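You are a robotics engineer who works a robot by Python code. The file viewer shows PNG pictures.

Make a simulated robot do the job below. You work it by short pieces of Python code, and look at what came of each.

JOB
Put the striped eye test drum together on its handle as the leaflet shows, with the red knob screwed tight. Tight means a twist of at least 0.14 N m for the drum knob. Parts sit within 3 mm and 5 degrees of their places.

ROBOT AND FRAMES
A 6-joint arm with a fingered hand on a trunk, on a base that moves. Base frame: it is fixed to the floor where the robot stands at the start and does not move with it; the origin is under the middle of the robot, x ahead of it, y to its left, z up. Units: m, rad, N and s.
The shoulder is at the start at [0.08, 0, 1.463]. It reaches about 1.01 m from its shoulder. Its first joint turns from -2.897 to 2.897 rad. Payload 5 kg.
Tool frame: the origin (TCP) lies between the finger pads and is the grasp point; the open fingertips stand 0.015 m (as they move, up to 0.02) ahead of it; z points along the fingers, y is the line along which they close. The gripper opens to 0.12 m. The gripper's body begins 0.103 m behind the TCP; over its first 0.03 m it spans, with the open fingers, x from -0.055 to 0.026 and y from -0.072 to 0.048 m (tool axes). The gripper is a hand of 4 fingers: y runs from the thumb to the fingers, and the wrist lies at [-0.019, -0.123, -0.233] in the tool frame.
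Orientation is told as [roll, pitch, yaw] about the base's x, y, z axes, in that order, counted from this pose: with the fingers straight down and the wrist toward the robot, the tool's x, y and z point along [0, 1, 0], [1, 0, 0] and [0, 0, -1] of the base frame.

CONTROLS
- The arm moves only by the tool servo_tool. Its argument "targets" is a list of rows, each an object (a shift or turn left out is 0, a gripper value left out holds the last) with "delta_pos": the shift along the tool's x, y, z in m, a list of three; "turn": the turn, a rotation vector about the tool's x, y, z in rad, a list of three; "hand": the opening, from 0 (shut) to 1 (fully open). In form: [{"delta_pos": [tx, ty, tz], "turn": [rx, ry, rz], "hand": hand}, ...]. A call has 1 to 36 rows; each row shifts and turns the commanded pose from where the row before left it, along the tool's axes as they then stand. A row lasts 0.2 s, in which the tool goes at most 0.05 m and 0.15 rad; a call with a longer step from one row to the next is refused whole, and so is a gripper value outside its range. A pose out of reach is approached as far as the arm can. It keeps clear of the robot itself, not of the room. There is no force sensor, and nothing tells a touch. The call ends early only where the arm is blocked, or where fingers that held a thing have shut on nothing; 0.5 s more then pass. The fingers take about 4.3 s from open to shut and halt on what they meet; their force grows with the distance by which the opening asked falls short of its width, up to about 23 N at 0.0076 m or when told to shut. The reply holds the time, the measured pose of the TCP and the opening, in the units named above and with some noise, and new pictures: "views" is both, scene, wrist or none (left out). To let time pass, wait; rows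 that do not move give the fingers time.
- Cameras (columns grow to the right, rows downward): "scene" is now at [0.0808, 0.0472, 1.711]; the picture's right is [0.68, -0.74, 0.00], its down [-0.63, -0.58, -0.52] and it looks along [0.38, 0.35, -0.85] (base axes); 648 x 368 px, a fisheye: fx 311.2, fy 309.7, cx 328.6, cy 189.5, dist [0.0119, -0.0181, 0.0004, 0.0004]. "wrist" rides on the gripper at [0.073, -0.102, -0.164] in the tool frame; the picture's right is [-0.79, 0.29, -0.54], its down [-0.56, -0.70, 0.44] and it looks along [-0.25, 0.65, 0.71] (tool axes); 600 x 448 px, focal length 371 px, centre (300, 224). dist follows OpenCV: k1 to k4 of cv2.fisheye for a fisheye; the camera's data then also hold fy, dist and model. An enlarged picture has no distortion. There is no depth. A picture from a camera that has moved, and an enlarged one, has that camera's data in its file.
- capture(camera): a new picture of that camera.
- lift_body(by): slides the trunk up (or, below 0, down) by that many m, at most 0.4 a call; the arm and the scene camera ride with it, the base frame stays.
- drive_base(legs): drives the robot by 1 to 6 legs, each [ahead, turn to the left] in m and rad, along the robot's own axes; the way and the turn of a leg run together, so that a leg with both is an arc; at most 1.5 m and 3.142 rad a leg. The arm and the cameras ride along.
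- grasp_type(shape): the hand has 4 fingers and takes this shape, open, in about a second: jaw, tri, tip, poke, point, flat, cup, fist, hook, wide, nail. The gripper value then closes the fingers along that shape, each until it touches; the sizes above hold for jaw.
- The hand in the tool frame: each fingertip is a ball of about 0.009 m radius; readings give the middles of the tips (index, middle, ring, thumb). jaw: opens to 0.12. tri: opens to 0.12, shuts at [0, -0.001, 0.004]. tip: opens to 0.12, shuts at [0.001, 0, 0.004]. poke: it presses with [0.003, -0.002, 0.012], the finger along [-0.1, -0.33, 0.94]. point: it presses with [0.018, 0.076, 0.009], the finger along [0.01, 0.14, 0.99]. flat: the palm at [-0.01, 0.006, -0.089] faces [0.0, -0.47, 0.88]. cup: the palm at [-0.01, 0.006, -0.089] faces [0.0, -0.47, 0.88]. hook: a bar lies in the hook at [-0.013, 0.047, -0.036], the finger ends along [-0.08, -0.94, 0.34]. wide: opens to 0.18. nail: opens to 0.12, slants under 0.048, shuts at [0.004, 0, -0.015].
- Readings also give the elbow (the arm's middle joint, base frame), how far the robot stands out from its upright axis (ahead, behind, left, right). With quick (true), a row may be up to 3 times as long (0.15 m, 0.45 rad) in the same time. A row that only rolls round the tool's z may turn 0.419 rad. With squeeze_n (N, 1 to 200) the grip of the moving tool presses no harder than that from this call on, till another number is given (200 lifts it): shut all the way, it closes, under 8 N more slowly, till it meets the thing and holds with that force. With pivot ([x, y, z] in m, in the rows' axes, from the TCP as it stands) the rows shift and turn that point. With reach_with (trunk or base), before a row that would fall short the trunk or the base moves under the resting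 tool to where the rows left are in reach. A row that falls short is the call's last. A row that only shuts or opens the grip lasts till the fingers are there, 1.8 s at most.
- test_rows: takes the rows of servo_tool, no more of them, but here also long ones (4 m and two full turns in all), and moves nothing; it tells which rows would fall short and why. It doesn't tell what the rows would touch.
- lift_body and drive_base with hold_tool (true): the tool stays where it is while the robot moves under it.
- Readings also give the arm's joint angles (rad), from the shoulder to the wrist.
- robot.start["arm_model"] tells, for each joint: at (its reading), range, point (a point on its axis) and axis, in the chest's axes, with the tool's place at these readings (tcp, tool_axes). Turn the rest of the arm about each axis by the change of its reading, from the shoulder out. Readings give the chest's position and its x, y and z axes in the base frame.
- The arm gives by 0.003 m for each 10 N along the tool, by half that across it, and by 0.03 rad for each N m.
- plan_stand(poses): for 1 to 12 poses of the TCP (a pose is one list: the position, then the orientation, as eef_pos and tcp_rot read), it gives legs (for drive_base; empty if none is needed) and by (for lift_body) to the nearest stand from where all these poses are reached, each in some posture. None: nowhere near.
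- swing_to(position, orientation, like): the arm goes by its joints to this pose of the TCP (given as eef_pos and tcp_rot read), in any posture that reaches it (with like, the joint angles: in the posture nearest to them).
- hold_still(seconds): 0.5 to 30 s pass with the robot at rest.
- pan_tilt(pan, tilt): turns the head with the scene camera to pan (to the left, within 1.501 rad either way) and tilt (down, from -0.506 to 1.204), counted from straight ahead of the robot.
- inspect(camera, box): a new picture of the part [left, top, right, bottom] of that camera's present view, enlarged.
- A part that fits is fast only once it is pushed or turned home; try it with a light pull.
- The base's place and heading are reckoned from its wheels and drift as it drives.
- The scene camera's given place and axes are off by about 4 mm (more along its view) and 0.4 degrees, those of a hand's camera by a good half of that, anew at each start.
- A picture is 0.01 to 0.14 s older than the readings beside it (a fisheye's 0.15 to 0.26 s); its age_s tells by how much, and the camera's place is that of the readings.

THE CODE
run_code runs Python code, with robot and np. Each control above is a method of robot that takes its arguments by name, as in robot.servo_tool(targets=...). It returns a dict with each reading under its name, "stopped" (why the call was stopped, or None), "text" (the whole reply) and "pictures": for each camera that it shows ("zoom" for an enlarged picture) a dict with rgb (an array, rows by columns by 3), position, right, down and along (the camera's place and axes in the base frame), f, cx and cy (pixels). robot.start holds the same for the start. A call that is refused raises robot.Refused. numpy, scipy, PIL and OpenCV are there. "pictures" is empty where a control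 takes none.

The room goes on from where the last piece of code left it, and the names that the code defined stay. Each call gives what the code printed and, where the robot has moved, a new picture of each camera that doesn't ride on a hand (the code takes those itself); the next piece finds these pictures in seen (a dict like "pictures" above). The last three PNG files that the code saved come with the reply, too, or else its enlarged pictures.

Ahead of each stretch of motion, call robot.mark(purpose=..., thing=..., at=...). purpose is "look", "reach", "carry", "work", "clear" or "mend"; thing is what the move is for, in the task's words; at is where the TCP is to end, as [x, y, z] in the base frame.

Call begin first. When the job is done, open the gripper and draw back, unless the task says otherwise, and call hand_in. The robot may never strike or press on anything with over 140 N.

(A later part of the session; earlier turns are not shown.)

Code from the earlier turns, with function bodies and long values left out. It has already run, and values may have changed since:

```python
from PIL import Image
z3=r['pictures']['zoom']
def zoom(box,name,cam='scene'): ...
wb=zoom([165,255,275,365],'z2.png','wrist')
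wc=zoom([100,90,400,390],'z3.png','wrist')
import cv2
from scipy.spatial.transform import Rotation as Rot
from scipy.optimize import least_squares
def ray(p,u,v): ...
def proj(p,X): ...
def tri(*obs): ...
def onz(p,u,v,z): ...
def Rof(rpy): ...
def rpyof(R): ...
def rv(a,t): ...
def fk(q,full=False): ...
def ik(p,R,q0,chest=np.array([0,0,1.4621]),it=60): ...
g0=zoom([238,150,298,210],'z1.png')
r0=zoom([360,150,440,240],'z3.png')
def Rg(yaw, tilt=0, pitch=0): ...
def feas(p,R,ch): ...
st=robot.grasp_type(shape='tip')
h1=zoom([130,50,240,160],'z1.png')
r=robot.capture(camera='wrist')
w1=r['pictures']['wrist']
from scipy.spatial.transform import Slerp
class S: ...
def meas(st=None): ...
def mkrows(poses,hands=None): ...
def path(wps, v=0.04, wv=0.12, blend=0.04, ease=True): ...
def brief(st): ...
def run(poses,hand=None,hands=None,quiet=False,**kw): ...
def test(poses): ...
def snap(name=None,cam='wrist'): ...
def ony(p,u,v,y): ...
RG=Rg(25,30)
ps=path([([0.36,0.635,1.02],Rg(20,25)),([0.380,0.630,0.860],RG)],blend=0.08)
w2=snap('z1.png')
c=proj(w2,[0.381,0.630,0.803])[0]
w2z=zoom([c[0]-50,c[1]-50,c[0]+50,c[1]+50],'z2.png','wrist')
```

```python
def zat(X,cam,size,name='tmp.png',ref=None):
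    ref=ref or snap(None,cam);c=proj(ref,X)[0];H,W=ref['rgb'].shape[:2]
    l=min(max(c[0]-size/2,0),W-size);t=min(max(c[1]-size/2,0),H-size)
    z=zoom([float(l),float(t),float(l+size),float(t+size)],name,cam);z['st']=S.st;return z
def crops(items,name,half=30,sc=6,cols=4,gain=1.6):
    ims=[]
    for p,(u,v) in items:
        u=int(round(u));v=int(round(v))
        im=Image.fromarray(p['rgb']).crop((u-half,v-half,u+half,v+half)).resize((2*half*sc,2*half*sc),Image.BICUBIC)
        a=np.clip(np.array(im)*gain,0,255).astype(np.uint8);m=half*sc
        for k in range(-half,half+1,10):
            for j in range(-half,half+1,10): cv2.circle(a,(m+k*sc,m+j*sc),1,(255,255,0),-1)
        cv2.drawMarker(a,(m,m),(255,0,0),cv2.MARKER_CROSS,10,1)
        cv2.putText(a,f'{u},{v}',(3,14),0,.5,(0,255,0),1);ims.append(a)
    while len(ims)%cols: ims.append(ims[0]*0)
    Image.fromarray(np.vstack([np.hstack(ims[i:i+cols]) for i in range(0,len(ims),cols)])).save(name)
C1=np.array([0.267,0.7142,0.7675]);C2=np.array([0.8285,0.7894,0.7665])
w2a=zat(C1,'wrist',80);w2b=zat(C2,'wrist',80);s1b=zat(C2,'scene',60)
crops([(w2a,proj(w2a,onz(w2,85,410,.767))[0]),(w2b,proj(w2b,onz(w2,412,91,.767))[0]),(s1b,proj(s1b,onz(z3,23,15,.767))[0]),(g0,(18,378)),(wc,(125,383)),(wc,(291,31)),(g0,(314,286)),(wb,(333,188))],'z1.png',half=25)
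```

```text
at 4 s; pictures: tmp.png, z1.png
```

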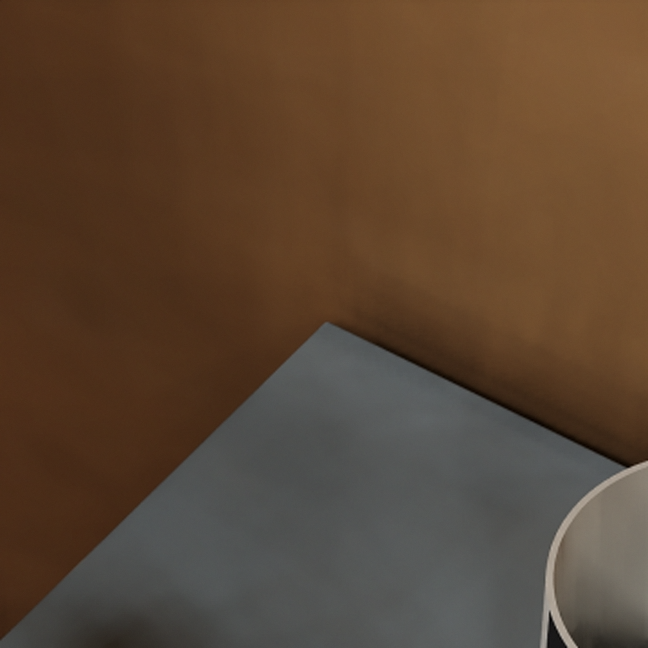

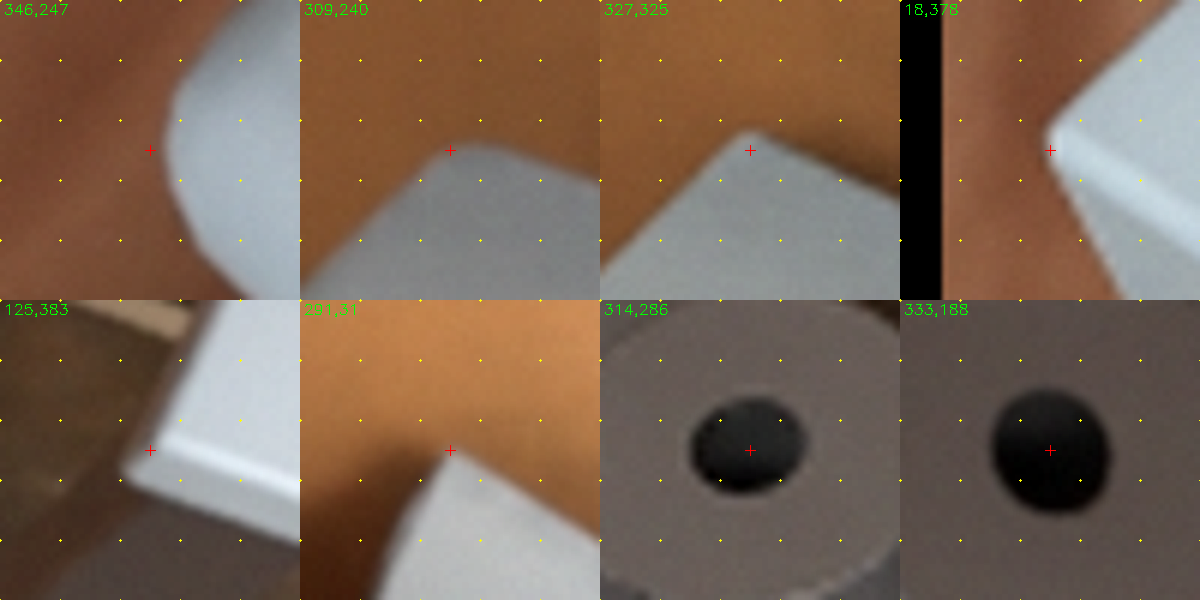

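```python
from scipy.ndimage import map_coordinates,gaussian_filter
def circ(c,r,n=(0,0,1),ang=None):
    n=np.array(n,float);n/=np.linalg.norm(n);a=np.cross([0,1,0],n);a/=np.linalg.norm(a);b=np.cross(n,a)
    if ang is None: ang=np.linspace(0,2*np.pi,120,endpoint=False)
    return np.array(c)+r*(np.outer(np.cos(ang),a)+np.outer(np.sin(ang),b))
def edges(p,uv,nrm,srch=6,thr=2.,sig=1.0):
    im=gaussian_filter(p['rgb'].astype(float),(sig,sig,0));H,W=im.shape[:2];out=[]
    s=np.arange(-srch,srch+.01,.25)
    for q,n in zip(uv,nrm):
        pts=q+np.outer(s,n)
        if pts.min()<1 or pts[:,0].max()>W-1 or pts[:,1].max()>H-1: continue
        v=np.stack([map_coordinates(im[...,k],[pts[:,1]-.5,pts[:,0]-.5],order=1) for k in range(3)],1)
        g=gaussian_filter(np.linalg.norm(np.gradient(v,.25,axis=0),axis=1),2);i=g.argmax()
        if g[i]>thr and 1<i<len(s)-2: out.append(pts[i])
    return np.array(out).reshape(-1,2)
def cedges(p,c,r,n=(0,0,1),srch=6,thr=2.,keep=None,N=120,sig=1.0):
    ang=np.linspace(0,2*np.pi,N,endpoint=False)
    uv=proj(p,circ(c,r,n,ang));t=proj(p,circ(c,r,n,ang+1e-3))-uv;t/=np.linalg.norm(t,axis=1)[:,None];nr=np.stack([t[:,1],-t[:,0]],1)
    m=np.array([keep(*q) for q in uv]) if keep else np.ones(len(uv),bool)
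    return edges(p,uv[m],nr[m],srch,thr,sig)
def rays(p,uv):
    uv=np.atleast_2d(uv);d=np.outer((uv[:,0]-p['cx'])/p['f'],p['right'])+np.outer((uv[:,1]-p['cy'])/p['f'],p['down'])+p['along'];return d/np.linalg.norm(d,axis=1)[:,None]
def cres(p,uv,c,r,n=(0,0,1)):
    n=np.array(n,float);d=rays(p,uv);o=p['position'];X=o+d*(((np.array(c)-o)@n)/(d@n))[:,None];return np.linalg.norm(X-c,axis=1)-r
def cfit(p,c,r,fixr=False,srch=(8,3),n=(0,0,1),**k):
    c=np.array(c,float)
    for s_ in srch:
        uv=cedges(p,c,r,n,s_,**k)
        f=least_squares(lambda x:cres(p,uv,[x[0],x[1],c[2]],r if fixr else x[2],n)*1000,[c[0],c[1],r],loss='cauchy',f_scale=.3)
        c[:2]=f.x[:2];r=r if fixr else f.x[2]
    good=np.abs(f.fun)<max(3*np.median(np.abs(f.fun)),.05)
    return c,r,uv[good],float(np.median(np.abs(f.fun)))
def draw(p,name,curves=(),pts=(),gain=1.4,sc=1):
    a=np.clip(np.array(Image.fromarray(p['rgb']).resize((p['rgb'].shape[1]*sc,p['rgb'].shape[0]*sc),Image.BICUBIC))*gain,0,255).astype(np.uint8)
    for cv in curves:
        for q in proj(p,cv): cv2.circle(a,(int(q[0]*sc),int(q[1]*sc)),0 if sc==1 else 1,(0,255,0),-1)
    for P_ in pts:
        for q in P_: cv2.circle(a,(int(q[0]*sc),int(q[1]*sc)),0 if sc==1 else 1,(255,0,255),-1)
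    if name: Image.fromarray(a).save(name)
    return a
fa=cfit(g0,onz(g0,313.6,285.3,.803),.0044);fb=cfit(wb,onz(wb,333,188.3,.803),.0044)
fc=cfit(w2z,onz(w2z,323,250,.803),.0044,keep=lambda u,v:v<252-(u-297)*.3)
fd=cfit(w2z,onz(w2z,323,250,.803),.015,keep=lambda u,v:v<200,thr=1)
for f in (fa,fb,fc,fd): print(f[0],f[1],len(f[2]),f[3])
print(tri((wb,*proj(wb,fb[0])[0]),(w2z,*proj(w2z,fc[0])[0])))
print(tri((g0,*proj(g0,fa[0])[0]),(w2z,*proj(w2z,fc[0])[0])))
print(tri((wc,128,381.5),(w2a,380,247)),tri((wc,291.3,33),(w2b,313,250)))
def corr(p,x):
    M=np.stack([p['right'],p['down'],p['along']],1);U,_,Vt=np.linalg.svd(M);M=U@Vt;q=dict(p)
    q['position']=p['position']+M@x[:3];M2=M@Rot.from_rotvec(x[3:6]).as_matrix();q['right'],q['down'],q['along']=M2.T;return q
OBS=[('s',g0,'gh',proj(g0,fa[0])[0],.3),('w',wb,'gh',proj(wb,fb[0])[0],.7),('w',w2z,'gh',proj(w2z,fc[0])[0],.4),
 ('s',g0,'c1',(23.5,377),1),('w',wc,'c1',(128,381.5),1.2),('w',w2a,'c1',(380,247),.8),
 ('s',s1b,'c2',(327,327),1),('w',wc,'c2',(291.3,33),1.8),('w',w2b,'c2',(313,250),1)]
PTS={'gh':[.381,.63,.803],'c1':C1,'c2':C2}
def bundle():
    names=list(PTS)
    def f(x):
        out=[x[:3]/[.003,.003,.005],x[3:6]/.005,x[6:9]/[.0017,.0017,.003],x[9:12]/.003]
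        for cam,p,n,uv,s in OBS:
            q=corr(p,x[:6] if cam=='s' else x[6:12]);X=x[12+3*names.index(n):][:3]
            out.append((proj(q,X)[0]-uv)/q['f']*((X-q['position'])@q['along'])*1000/s)
        return np.concatenate(out)
    r=least_squares(f,np.r_[np.zeros(12),np.concatenate([PTS[n] for n in names])],x_scale=.001)
    sd=np.sqrt(np.diag(np.linalg.inv(r.jac.T@r.jac)))
    print('scene',r.x[:6],'wrist',r.x[6:12],'cost',r.cost)
    for i,n in enumerate(names): PTS[n]=r.x[12+3*i:][:3];print(n,PTS[n],sd[12+3*i:][:3])
    print(r.fun[12:].round(1));return r.x[:6],r.x[6:12]
XS,XW=bundle()
```

```text
[0.3839 0.6311 0.803 ] 0.0043211446052159415 81 0.028067100451583792
[0.3771 0.6296 0.803 ] 0.004086649373960593 86 0.020824495442695566
[0.3805 0.6246 0.803 ] 0.004198935303804289 51 0.013193653297279874
[0.3807 0.6247 0.803 ] 0.01413605926448657 38 0.02206310732125443
(array([0.3838, 0.627 , 0.7913]), [0.0009, 0.0009])
(array([0.3773, 0.6215, 0.8173]), [0.0017, 0.0017])
(array([0.2703, 0.7116, 0.754 ]), [0.0005, 0.0005]) (array([0.8295, 0.785 , 0.7591]), [0.0017, 0.0017])
scene [ 0.0007  0.0013  0.0008 -0.0045  0.003   0.0006] wrist [-0.0005 -0.0006  0.0014  0.0029  0.0012  0.0015] cost 2.445286910740774
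gh [0.3851 0.6283 0.7934] [0.0016 0.0018 0.0023]
c1 [0.2725 0.7126 0.7558] [0.0018 0.0019 0.0025]
c2 [0.8327 0.7857 0.7605] [0.0038 0.0027 0.0029]
[-0.   0.1  0.2 -0.5 -0.1  0.2  0.1 -0.1 -0.1 -0.1 -0.   0.1  0.1  0.
  0.9 -0.3 -0.5  0.1]
at 4 s; pictures: none, as the robot has not moved
```

```python
cs=lambda p:corr(p,XS);cw=lambda p:corr(p,XW)
gh=PTS['gh'].copy()
w2d=zoom([180,270,358,448],'tmp.png','wrist')
for nm,p,keep in (('g0',cs(g0),None),('wb',cw(wb),None),('w2d',cw(w2d),lambda u,v:u<200 or (v<100 and u<420))):
    f=cfit(p,gh-[0,0,.031],.0765,keep=keep,srch=(6,3));print(nm,f[0],f[1],len(f[2]),f[3])
G=lambda c,n=(0,0,1):[circ(c-np.array(n)*d,r,n) for d,r in ((0,.0147),(.02,.0147),(.02,.0715),(.030,.0765),(.034,.0765))]
draw(cs(g0),'z1.png',G(gh),sc=2);draw(cw(wb),'z2.png',G(gh),sc=2,gain=2);draw(cw(w2d),'z3.png',G(gh),sc=2);
```

```text
g0 [0.3846 0.6273 0.7624] 0.07632783354459928 94 0.24566825230312728
wb [0.385  0.6289 0.7624] 0.07615927415491298 83 0.17910412101500295
w2d [0.3854 0.6285 0.7624] 0.07605297254515878 38 0.050042491590074345
at 4 s; pictures: z1.png, z2.png, z3.png
```

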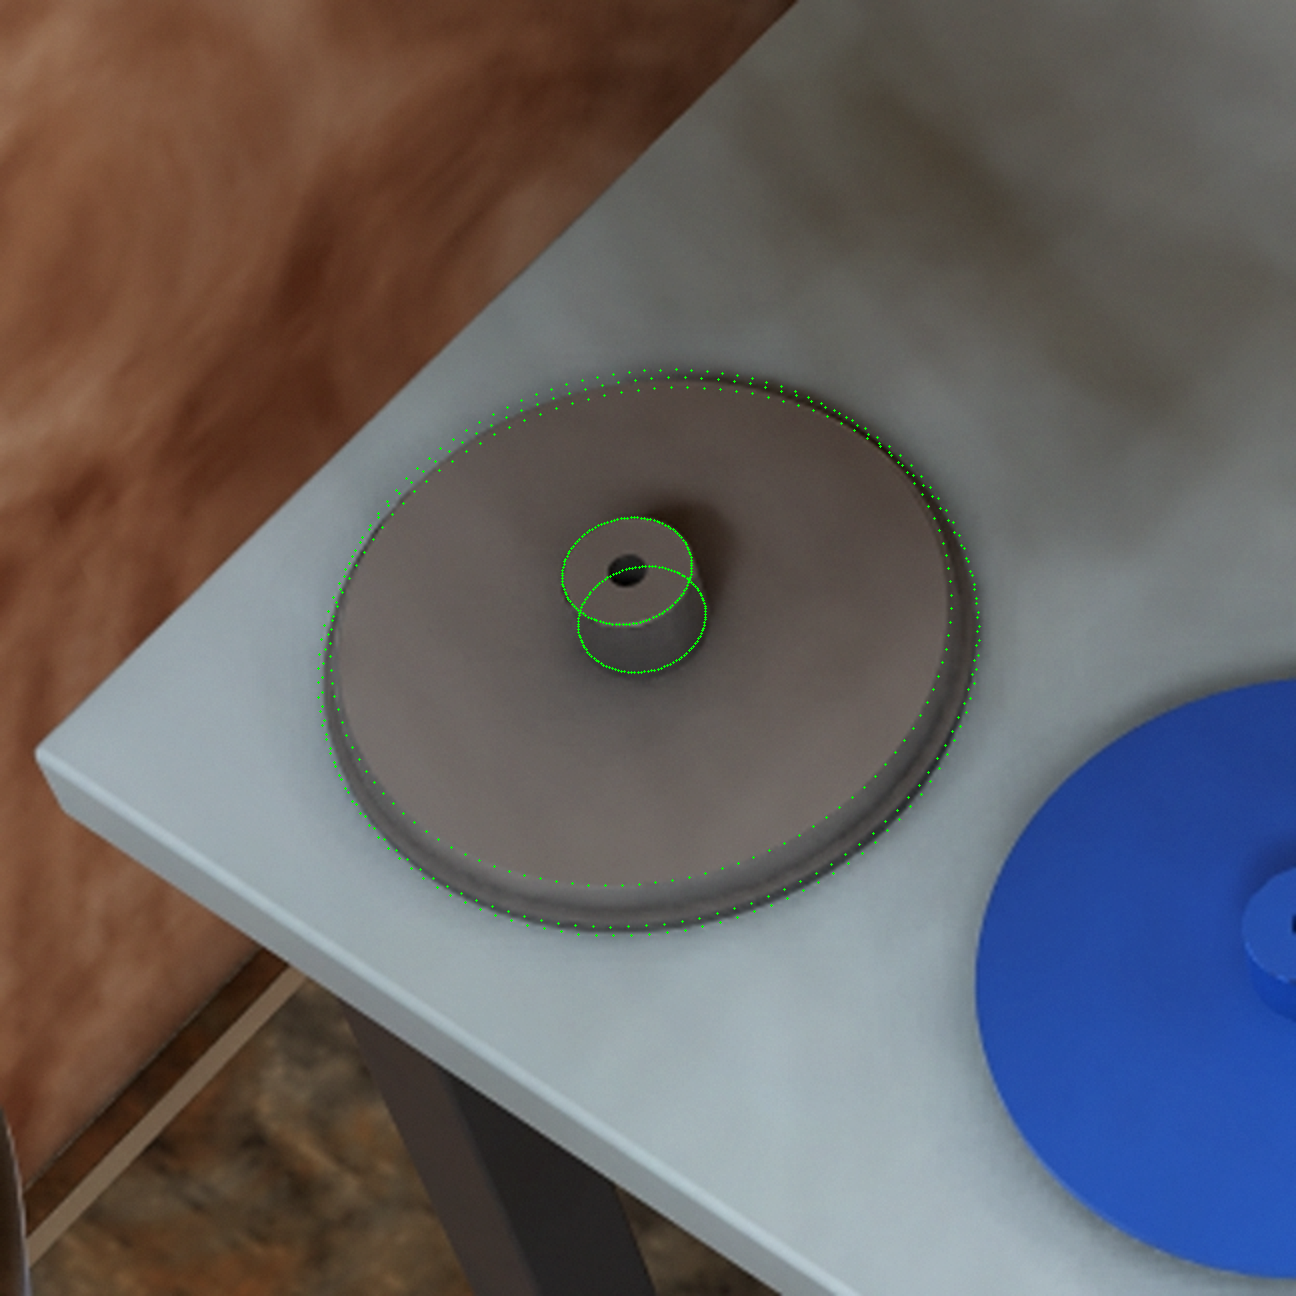

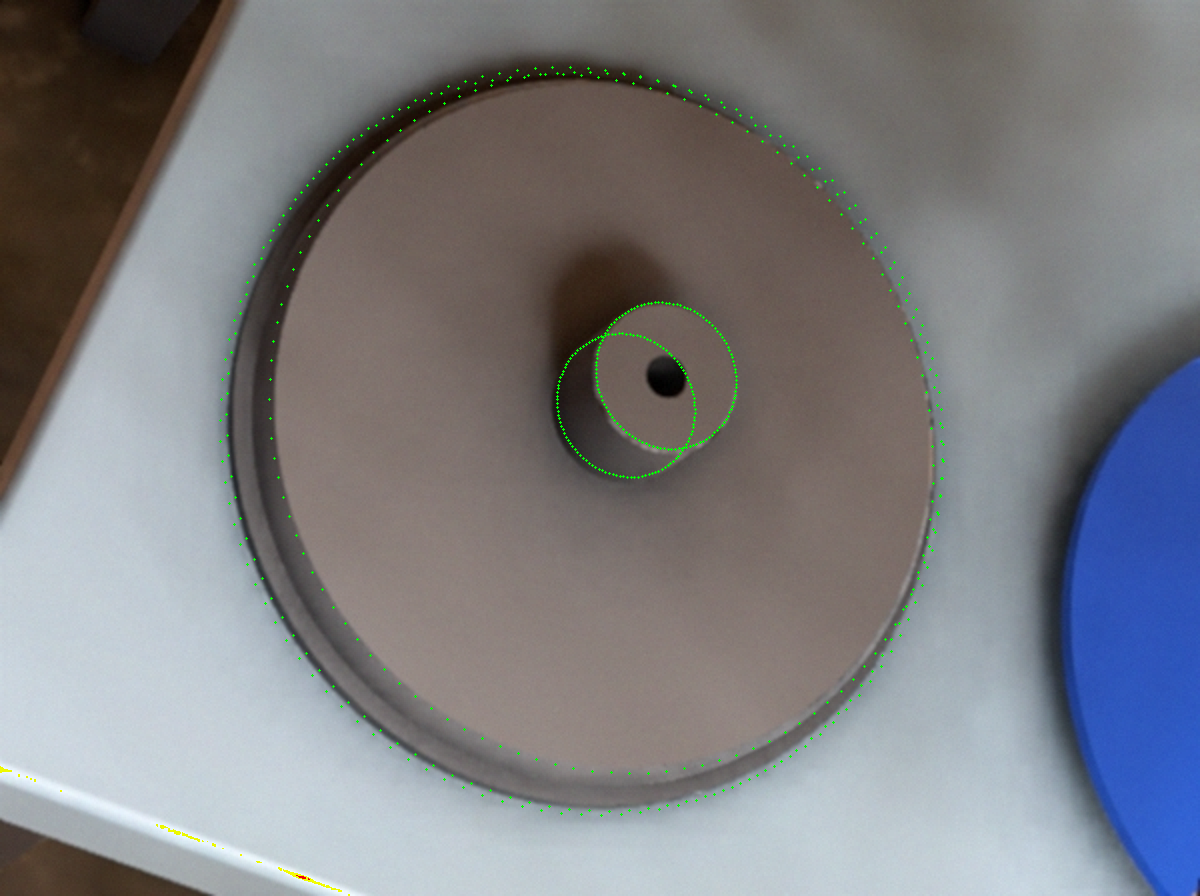

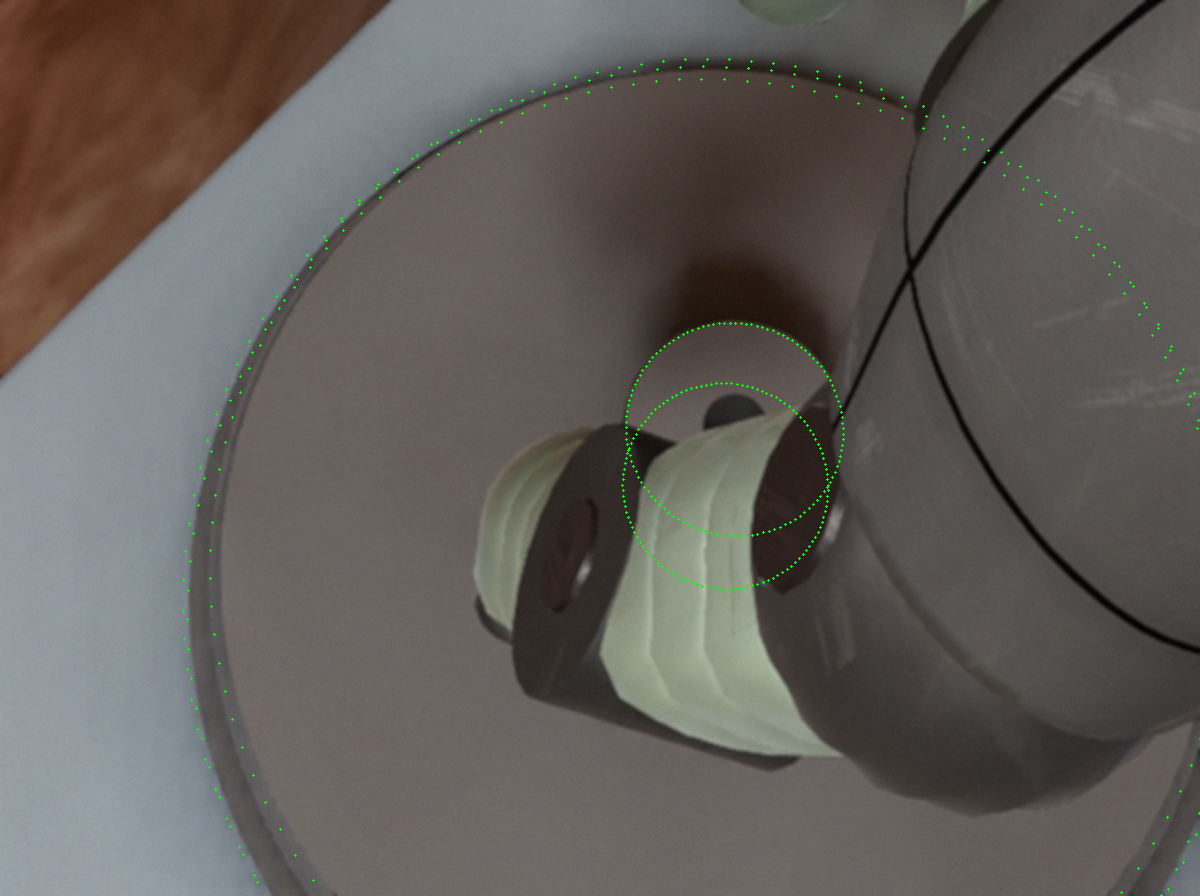

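```python
PIN=np.array([0.0006,0,0.0046])
pg=np.array([gh[0],gh[1],0.7862])-RG@PIN-[0.0004,-0.0002,0.0005]
robot.mark(purpose='reach',thing='grey disc',at=pg.tolist())
run(path([(pg,RG)],v=.025),hand=0.40)
w3z=zat(gh,'wrist',120);draw(cw(w3z),'z1.png',G(gh)+[circ(meas()[0]+meas()[1]@np.array(S.st['fingertips'][i]),.009,w3z['along']) for i in (0,3)])
run([(S.p,S.R)],hand=0.0,squeeze_n=15)
w4z=zat(gh,'wrist',120);draw(cw(w4z),'z2.png',G(gh))
w4=snap('z3.png')
```

```text
t 5.2 stopped None pos [0.3878, 0.6249, 0.7898] rot [0.525, -0.003, 0.441] w 0.0485 chest [-0.0002, 0.0, 1.4621]
 err [ 1.9487 -1.05    0.4163] mm [ 0.0025 -0.0021  0.0047] q [-1.063, 0.412, 0.0, 0.904, -0.058, -0.506, 0.84]
 tips [[0.0006, 0.0334, 0.005], [-0.0114, -0.004, -0.0551], [-0.0318, -0.0078, -0.0653], [-0.0004, -0.0337, 0.0038]]
t 7.1 stopped None pos [0.3875, 0.6246, 0.7894] rot [0.523, -0.005, 0.438] w 0.0248 chest [-0.0002, 0.0001, 1.4621]
 err [ 1.6487 -1.35    0.0163] mm [ 0.0016 -0.0048  0.0017] q [-1.063, 0.412, 0.0, 0.904, -0.059, -0.506, 0.843]
 tips [[0.002, 0.02, 0.0048], [-0.011, -0.0036, -0.0645], [-0.0319, -0.0075, -0.0724], [-0.0001, -0.021, 0.0032]]
at 7 s; pictures: scene, tmp.png, z2.png, z3.png
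```

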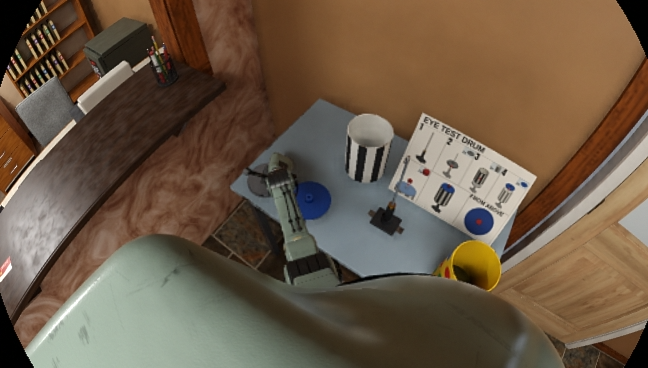

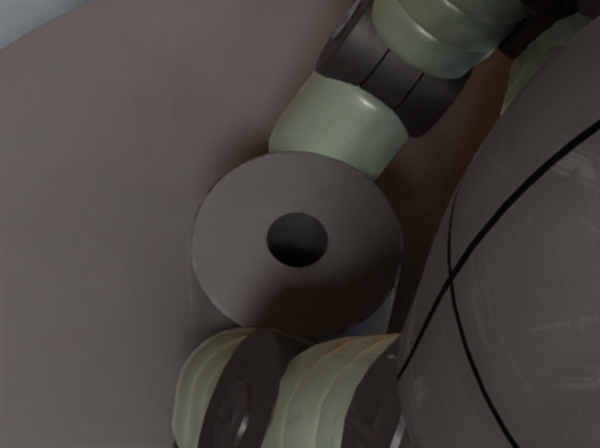

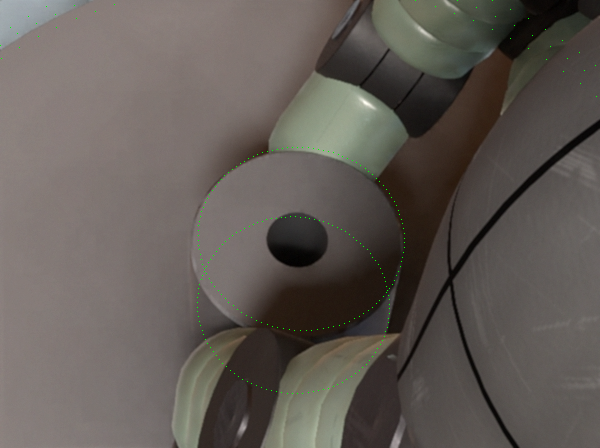

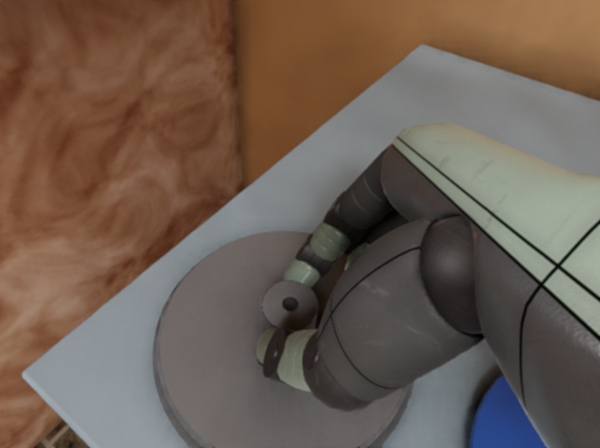

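```python
for i in range(3):
    p=snap();print(p['position'],p['right'],p['along'])
w4a=zat(PTS['c1'],'wrist',80);w4b=zat(PTS['c2'],'wrist',80);w4d=zoom([140,215,373,448],'tmp.png','wrist')
st_grasp=S.st
robot.mark(purpose='carry',thing='grey disc',at=[0.545,0.207,0.92])
st=robot.lift_body(by=0.095);S.st=st;S.p=S.p+[0,0,st['chest position'][2]-1.4621];brief(st);print(st['trunk travel left (down, up)'])
w5=snap('z1.png')
r1t=zat([.545,.207,1.12],'scene',60,'z2.png');r1b=zat([.545,.207,.82],'scene',60,'z3.png')
```

```text
[0.3031 0.5663 0.9684] [ 0.6662 -0.7419  0.0767] [ 0.5349  0.4035 -0.7424]
[0.3031 0.5663 0.9684] [ 0.6662 -0.7419  0.0767] [ 0.5349  0.4035 -0.7424]
[0.3031 0.5663 0.9684] [ 0.6662 -0.7419  0.0767] [ 0.5349  0.4035 -0.7424]
t 8.8 stopped None pos [0.3874, 0.6249, 0.8843] rot [0.523, -0.005, 0.438] w 0.025 chest [0.0012, 0.0002, 1.5579]
 err [ 1.5487 -1.05   -0.8837] mm [ 0.0016 -0.0048  0.0017] q [-1.065, 0.412, 0.0, 0.901, -0.061, -0.504, 0.845]
 tips [[0.002, 0.02, 0.0048], [-0.0113, -0.003, -0.0695], [-0.0325, -0.0049, -0.078], [-0.0001, -0.021, 0.0032]]
[-0.837, 0.003]
at 9 s; pictures: scene, z1.png, z2.png, z3.png
```

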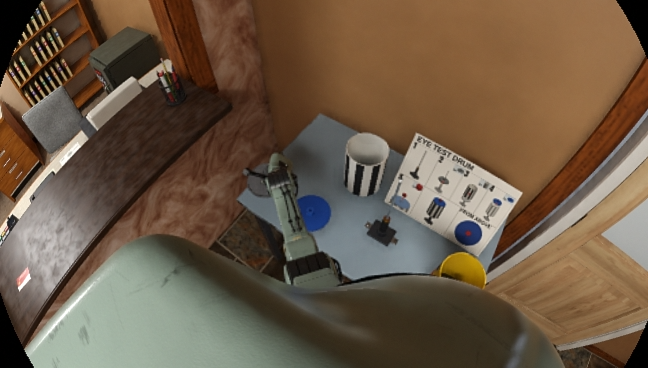

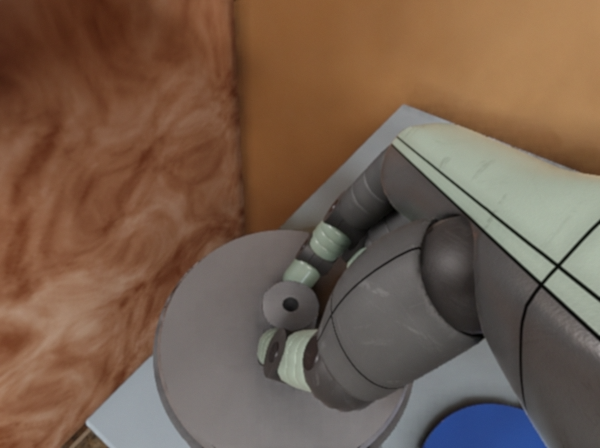

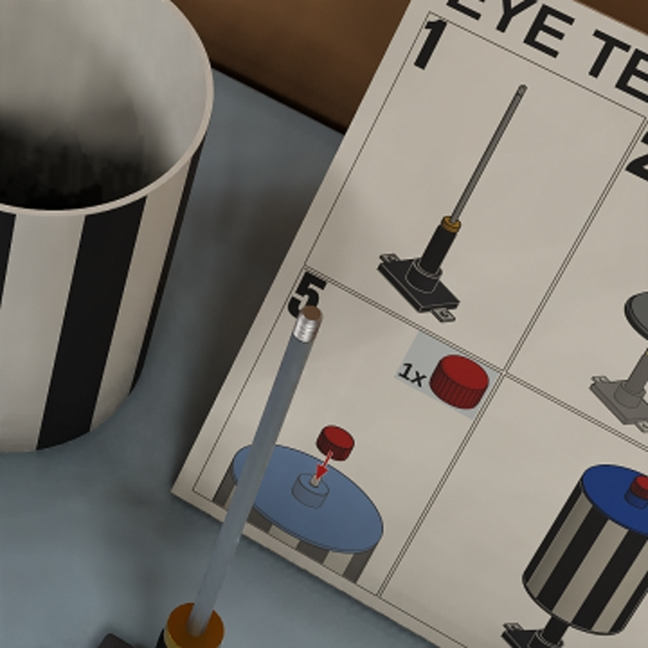

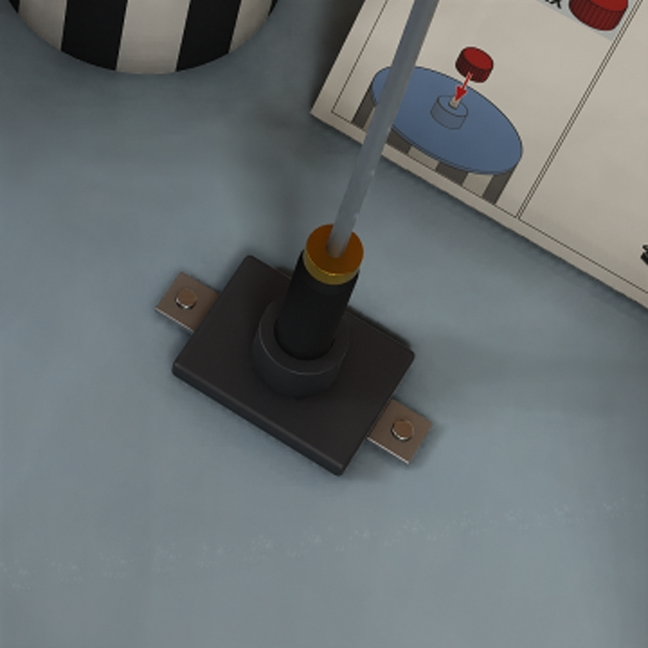

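```python
print(r1t['position'],r1t['along'],r0['position'],r0['along'])
crops([(r0,(381,56)),(r1t,(311,313)),(r0,(258,391)),(r1b,(335,250)),(r0,(113.5,446)),(r0,(321,568)),(r1b,(186,298)),(r1b,(403,429))],'z1.png',half=30,sc=5)
for z in (.764,): print(onz(cs(r0),113.5,446,z),onz(cs(r0),321,568,z),onz(cs(r1b),186,298,z),onz(cs(r1b),403,429,z))
print(tri((cs(r0),381,56),(cs(r1t),311,313)),tri((cs(r0),258,391),(cs(r1b),335,250)))
for z in (1.11,1.12,1.13): print(onz(cs(r0),381,56,z),onz(cs(r1t),311,313,z))
for z in (.88,.89): print(onz(cs(r0),258,391,z),onz(cs(r1b),335,250,z))
RR=Rg(35,30)
ps=path([([0.44,0.52,1.10],Rg(30,30)),([0.53,0.33,1.17],RR),([0.546,0.207,1.17],RR),([0.546,0.207,0.912],RR)],blend=0.08)
test(ps)
for yaw in (25,35,45): print(yaw,feas([0.53,0.33,1.17],Rg(yaw,30),np.array([0,0,1.558])),feas([0.546,0.207,1.17],Rg(yaw,30),np.array([0,0,1.558])))
def wcam(p,R):
    pm,Rm=meas(w5['st']);q=dict(cw(w5));T=R@Rm.T
    q['position']=np.array(p)+T@(q['position']-pm)
    for k in('right','down','along'):q[k]=T@q[k]
    return q
for P in ([0.53,0.33,1.17],[0.51,0.33,1.17],[0.49,0.40,1.15],[0.47,0.45,1.13]): print(P,proj(wcam(P,RR),[[.546,.207,z] for z in (1.12,1.0,.885,.77)]).round().tolist())
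```

```text
[0.0813 0.048  1.8058] [ 0.3845  0.3541 -0.8525] [0.0808 0.0472 1.711 ] [ 0.3847  0.3545 -0.8523]
[0.5364 0.2602 0.764 ] [0.5525 0.1454 0.764 ] [0.5347 0.2596 0.764 ] [0.5507 0.1456 0.764 ]
(array([0.5337, 0.2012, 1.1372]), [0.0002, 0.0002]) (array([0.5335, 0.1997, 0.9014]), [0.0001, 0.0001])
[0.5553 0.2084 1.11  ] [0.5521 0.2076 1.11  ]
[0.5474 0.2057 1.12  ] [0.5454 0.2053 1.12  ]
[0.5395 0.203  1.13  ] [0.5386 0.203  1.13  ]
[0.5455 0.2037 0.88  ] [0.5442 0.2034 0.88  ]
[0.5399 0.2018 0.89  ] [0.5392 0.2017 0.89  ]
24 every row is in reach
fingertips at the last pose, as now bent (base frame): [[0.561, 0.222, 0.908], [0.569, 0.169, 0.966], [0.581, 0.148, 0.963], [0.528, 0.195, 0.909]]
25 (np.float64(0.4363742344935755), array([-0.3795,  0.2538,  0.    ,  2.0132,  0.4474, -1.5708,  0.2867])) (np.float64(0.3097965263582698), array([-0.0839,  0.227 ,  0.    ,  2.0529,  0.6273, -1.6973,  0.0994]))
35 (np.float64(0.37981301357884534), array([-0.34  ,  0.3093,  0.    ,  1.9288,  0.5781, -1.6273,  0.1278])) (np.float64(0.2394067989594324), array([-0.0625,  0.2905,  0.    ,  1.9579,  0.7304, -1.7677, -0.0392]))
45 (np.float64(0.31523250924718993), array([-0.3152,  0.3715,  0.    ,  1.8301,  0.6855, -1.6919, -0.0222])) (np.float64(0.16606633915639102), array([-0.0552,  0.3568,  0.    ,  1.854 ,  0.8111, -1.8411, -0.172 ]))
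[0.53, 0.33, 1.17] [[472.0, 519.0], [404.0, 531.0], [370.0, 537.0], [350.0, 540.0]]
[0.51, 0.33, 1.17] [[494.0, 489.0], [421.0, 510.0], [384.0, 520.0], [362.0, 527.0]]
[0.49, 0.4, 1.15] [[692.0, 611.0], [534.0, 590.0], [463.0, 581.0], [422.0, 576.0]]
[0.47, 0.45, 1.13] [[936.0, 734.0], [652.0, 659.0], [540.0, 629.0], [478.0, 612.0]]
at 9 s; pictures: scene, z1.png
```

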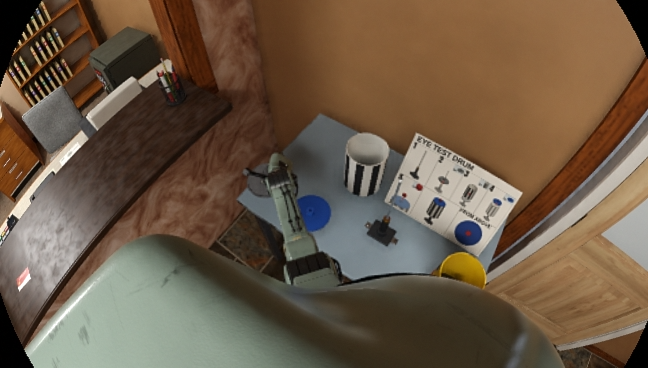

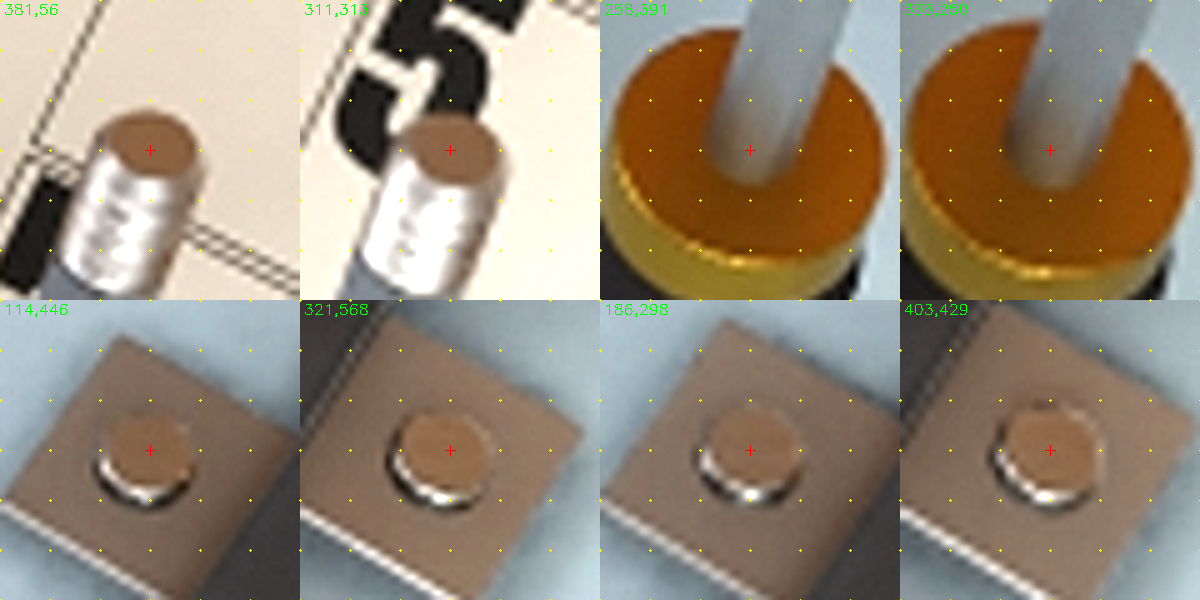

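```python
RR=Rg(36,30)
for P in ([0.47,0.28,1.165],[0.48,0.285,1.165],[0.475,0.29,1.165],[0.465,0.29,1.165],[0.48,0.275,1.165]): print(P,proj(wcam(P,RR),[[.543,.204,z] for z in (1.124,1.06,1.0,.885,.77)]).round().tolist(),feas(P,RR,np.array([0,0,1.558])))
```

```text
[0.47, 0.28, 1.165] [[467.0, 369.0], [431.0, 402.0], [408.0, 424.0], [377.0, 452.0], [357.0, 470.0]] (np.float64(0.29586835317379445), array([-0.2652,  0.1558,  0.    ,  2.1353,  0.6344, -1.7113,  0.0996]))
[0.48, 0.285, 1.165] [[464.0, 386.0], [428.0, 417.0], [404.0, 437.0], [374.0, 462.0], [354.0, 479.0]] (np.float64(0.3054806436682447), array([-0.2708,  0.1793,  0.    ,  2.1031,  0.6304, -1.7016,  0.0978]))
[0.475, 0.29, 1.165] [[476.0, 388.0], [438.0, 418.0], [413.0, 438.0], [381.0, 464.0], [360.0, 480.0]] (np.float64(0.3101866311868031), array([-0.2866,  0.1719,  0.    ,  2.1132,  0.6216, -1.6969,  0.1092]))
[0.465, 0.29, 1.165] [[486.0, 378.0], [447.0, 410.0], [421.0, 430.0], [387.0, 457.0], [365.0, 474.0]] (np.float64(0.30728682305850286), array([-0.2941,  0.1514,  0.    ,  2.1413,  0.6178, -1.6998,  0.1183]))
[0.48, 0.275, 1.165] [[450.0, 372.0], [417.0, 405.0], [396.0, 426.0], [367.0, 454.0], [349.0, 472.0]] (np.float64(0.2926702914092396), array([-0.2462,  0.1738,  0.    ,  2.1107,  0.6447, -1.7145,  0.084 ]))
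at 9 s; pictures: none, as the robot has not moved
```

```python
w5h=zat(meas()[0],'wrist',100);w5a=zat(PTS['c1'],'wrist',80);w5b=zat(PTS['c2'],'wrist',80)
b1=zat([.424,.448,.79],'scene',60);d1=zat([.675,.402,.87],'scene',75)
run(path([([0.425,0.49,1.12],Rg(31,30)),([0.475,0.283,1.167],RR)],blend=0.12))
ROD=np.array([.543,.204,1.124])
w6=snap('z1.png');w6r=zat(ROD-[0,0,.03],'wrist',100,'tmp.png');w6h=zat(meas()[0],'wrist',100);w6d=zoom([140,215,373,448],'tmp.png','wrist')
s6=zat((ROD+meas()[0])/2,'scene',100,'tmp.png');s6h=zat(meas()[0],'scene',60);s6r=zat(ROD,'scene',60)
import os;os.remove('tmp.png')
for n,z in (('z1.png',w6),('z2.png',w6r),('z3.png',s6)): Image.fromarray(z['rgb']).save(n)
```

```text
t 12.2 stopped None pos [0.4756, 0.281, 1.1665] rot [0.526, -0.002, 0.629] w 0.0238 chest [0.0006, 0.0009, 1.5581]
 err [ 0.6 -2.  -0.5] mm [ 0.0031 -0.0002  0.0007] q [-0.264, 0.171, 0.0, 2.119, 0.639, -1.71, 0.101]
 tips [[0.002, 0.02, 0.0048], [-0.0113, -0.003, -0.0695], [-0.0325, -0.0049, -0.078], [0.0011, -0.0221, 0.0033]]
at 12 s; pictures: scene, z1.png, z2.png, z3.png
```

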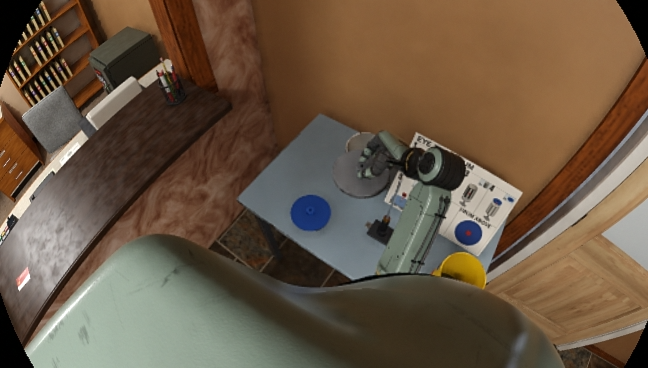

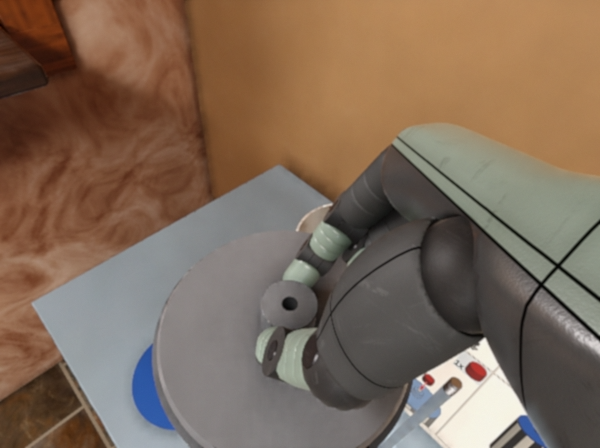

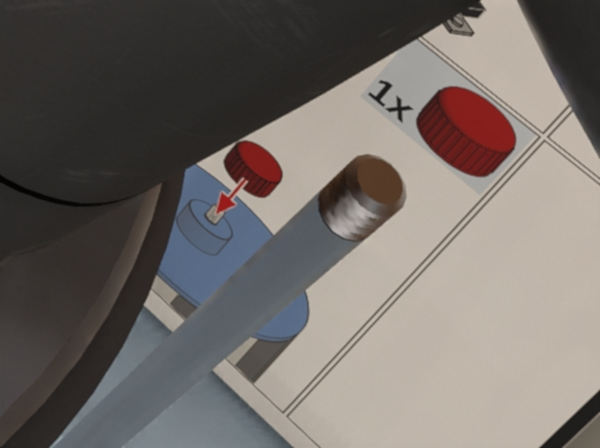

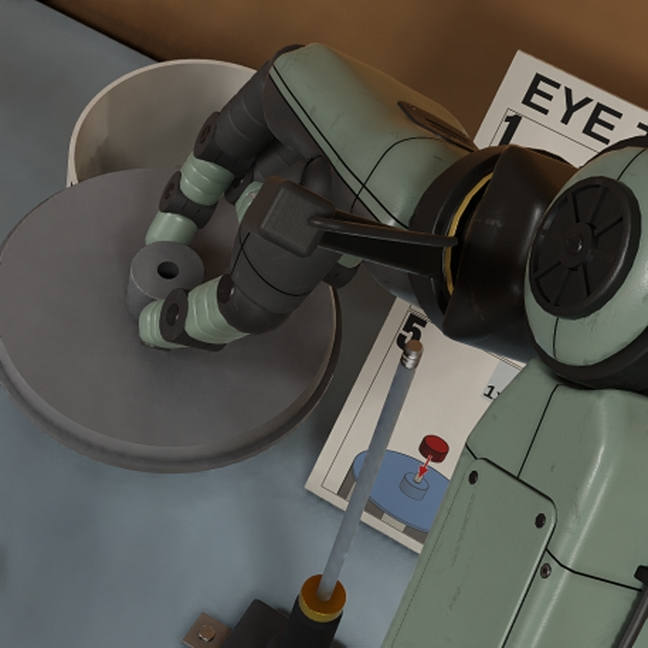

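```python
def zoom(box,name=None,cam='scene'):
    z=robot.inspect(camera=cam,box=[float(b) for b in box])['pictures']['zoom'];z['st']=S.st
    if name and name!='tmp.png': Image.fromarray(z['rgb']).save(name)
    return z
w6a=zat(PTS['c1'],'wrist',80);w6b=zat(PTS['c2'],'wrist',80);s6a=zat(PTS['c1'],'scene',60);s6b=zat(PTS['c2'],'scene',60)
s6d=zat(meas()[0]-[0,0,.02],'scene',75)
print(s6['position'],s6['along'],s6['right'])
def xfer(a,uv,b):
    o,d=ray(a,*uv);return proj(b,o+d*.5)[0]
crops([(w6a,proj(cw(w6a),PTS['c1'])[0]),(w6b,proj(cw(w6b),PTS['c2'])[0]),(s6a,proj(cs(s6a),PTS['c1'])[0]),(s6b,proj(cs(s6b),PTS['c2'])[0]),
 (w4a,proj(cw(w4a),PTS['c1'])[0]-[25,0]),(w4b,proj(cw(w4b),PTS['c2'])[0]),(w6r,(380,180)),(s6r,xfer(s6,(414,347),s6r)),
 (w6r,(544,137)),(w6r,(286,414)),(r1t,(503,373)),(r1t,(381,593))],'z1.png',half=37,sc=4,gain=1.3)
```

```text
[0.0813 0.0469 1.8059] [ 0.3845  0.3546 -0.8523] [ 0.6779 -0.7352 -0.0001]
at 12 s; pictures: z1.png
```

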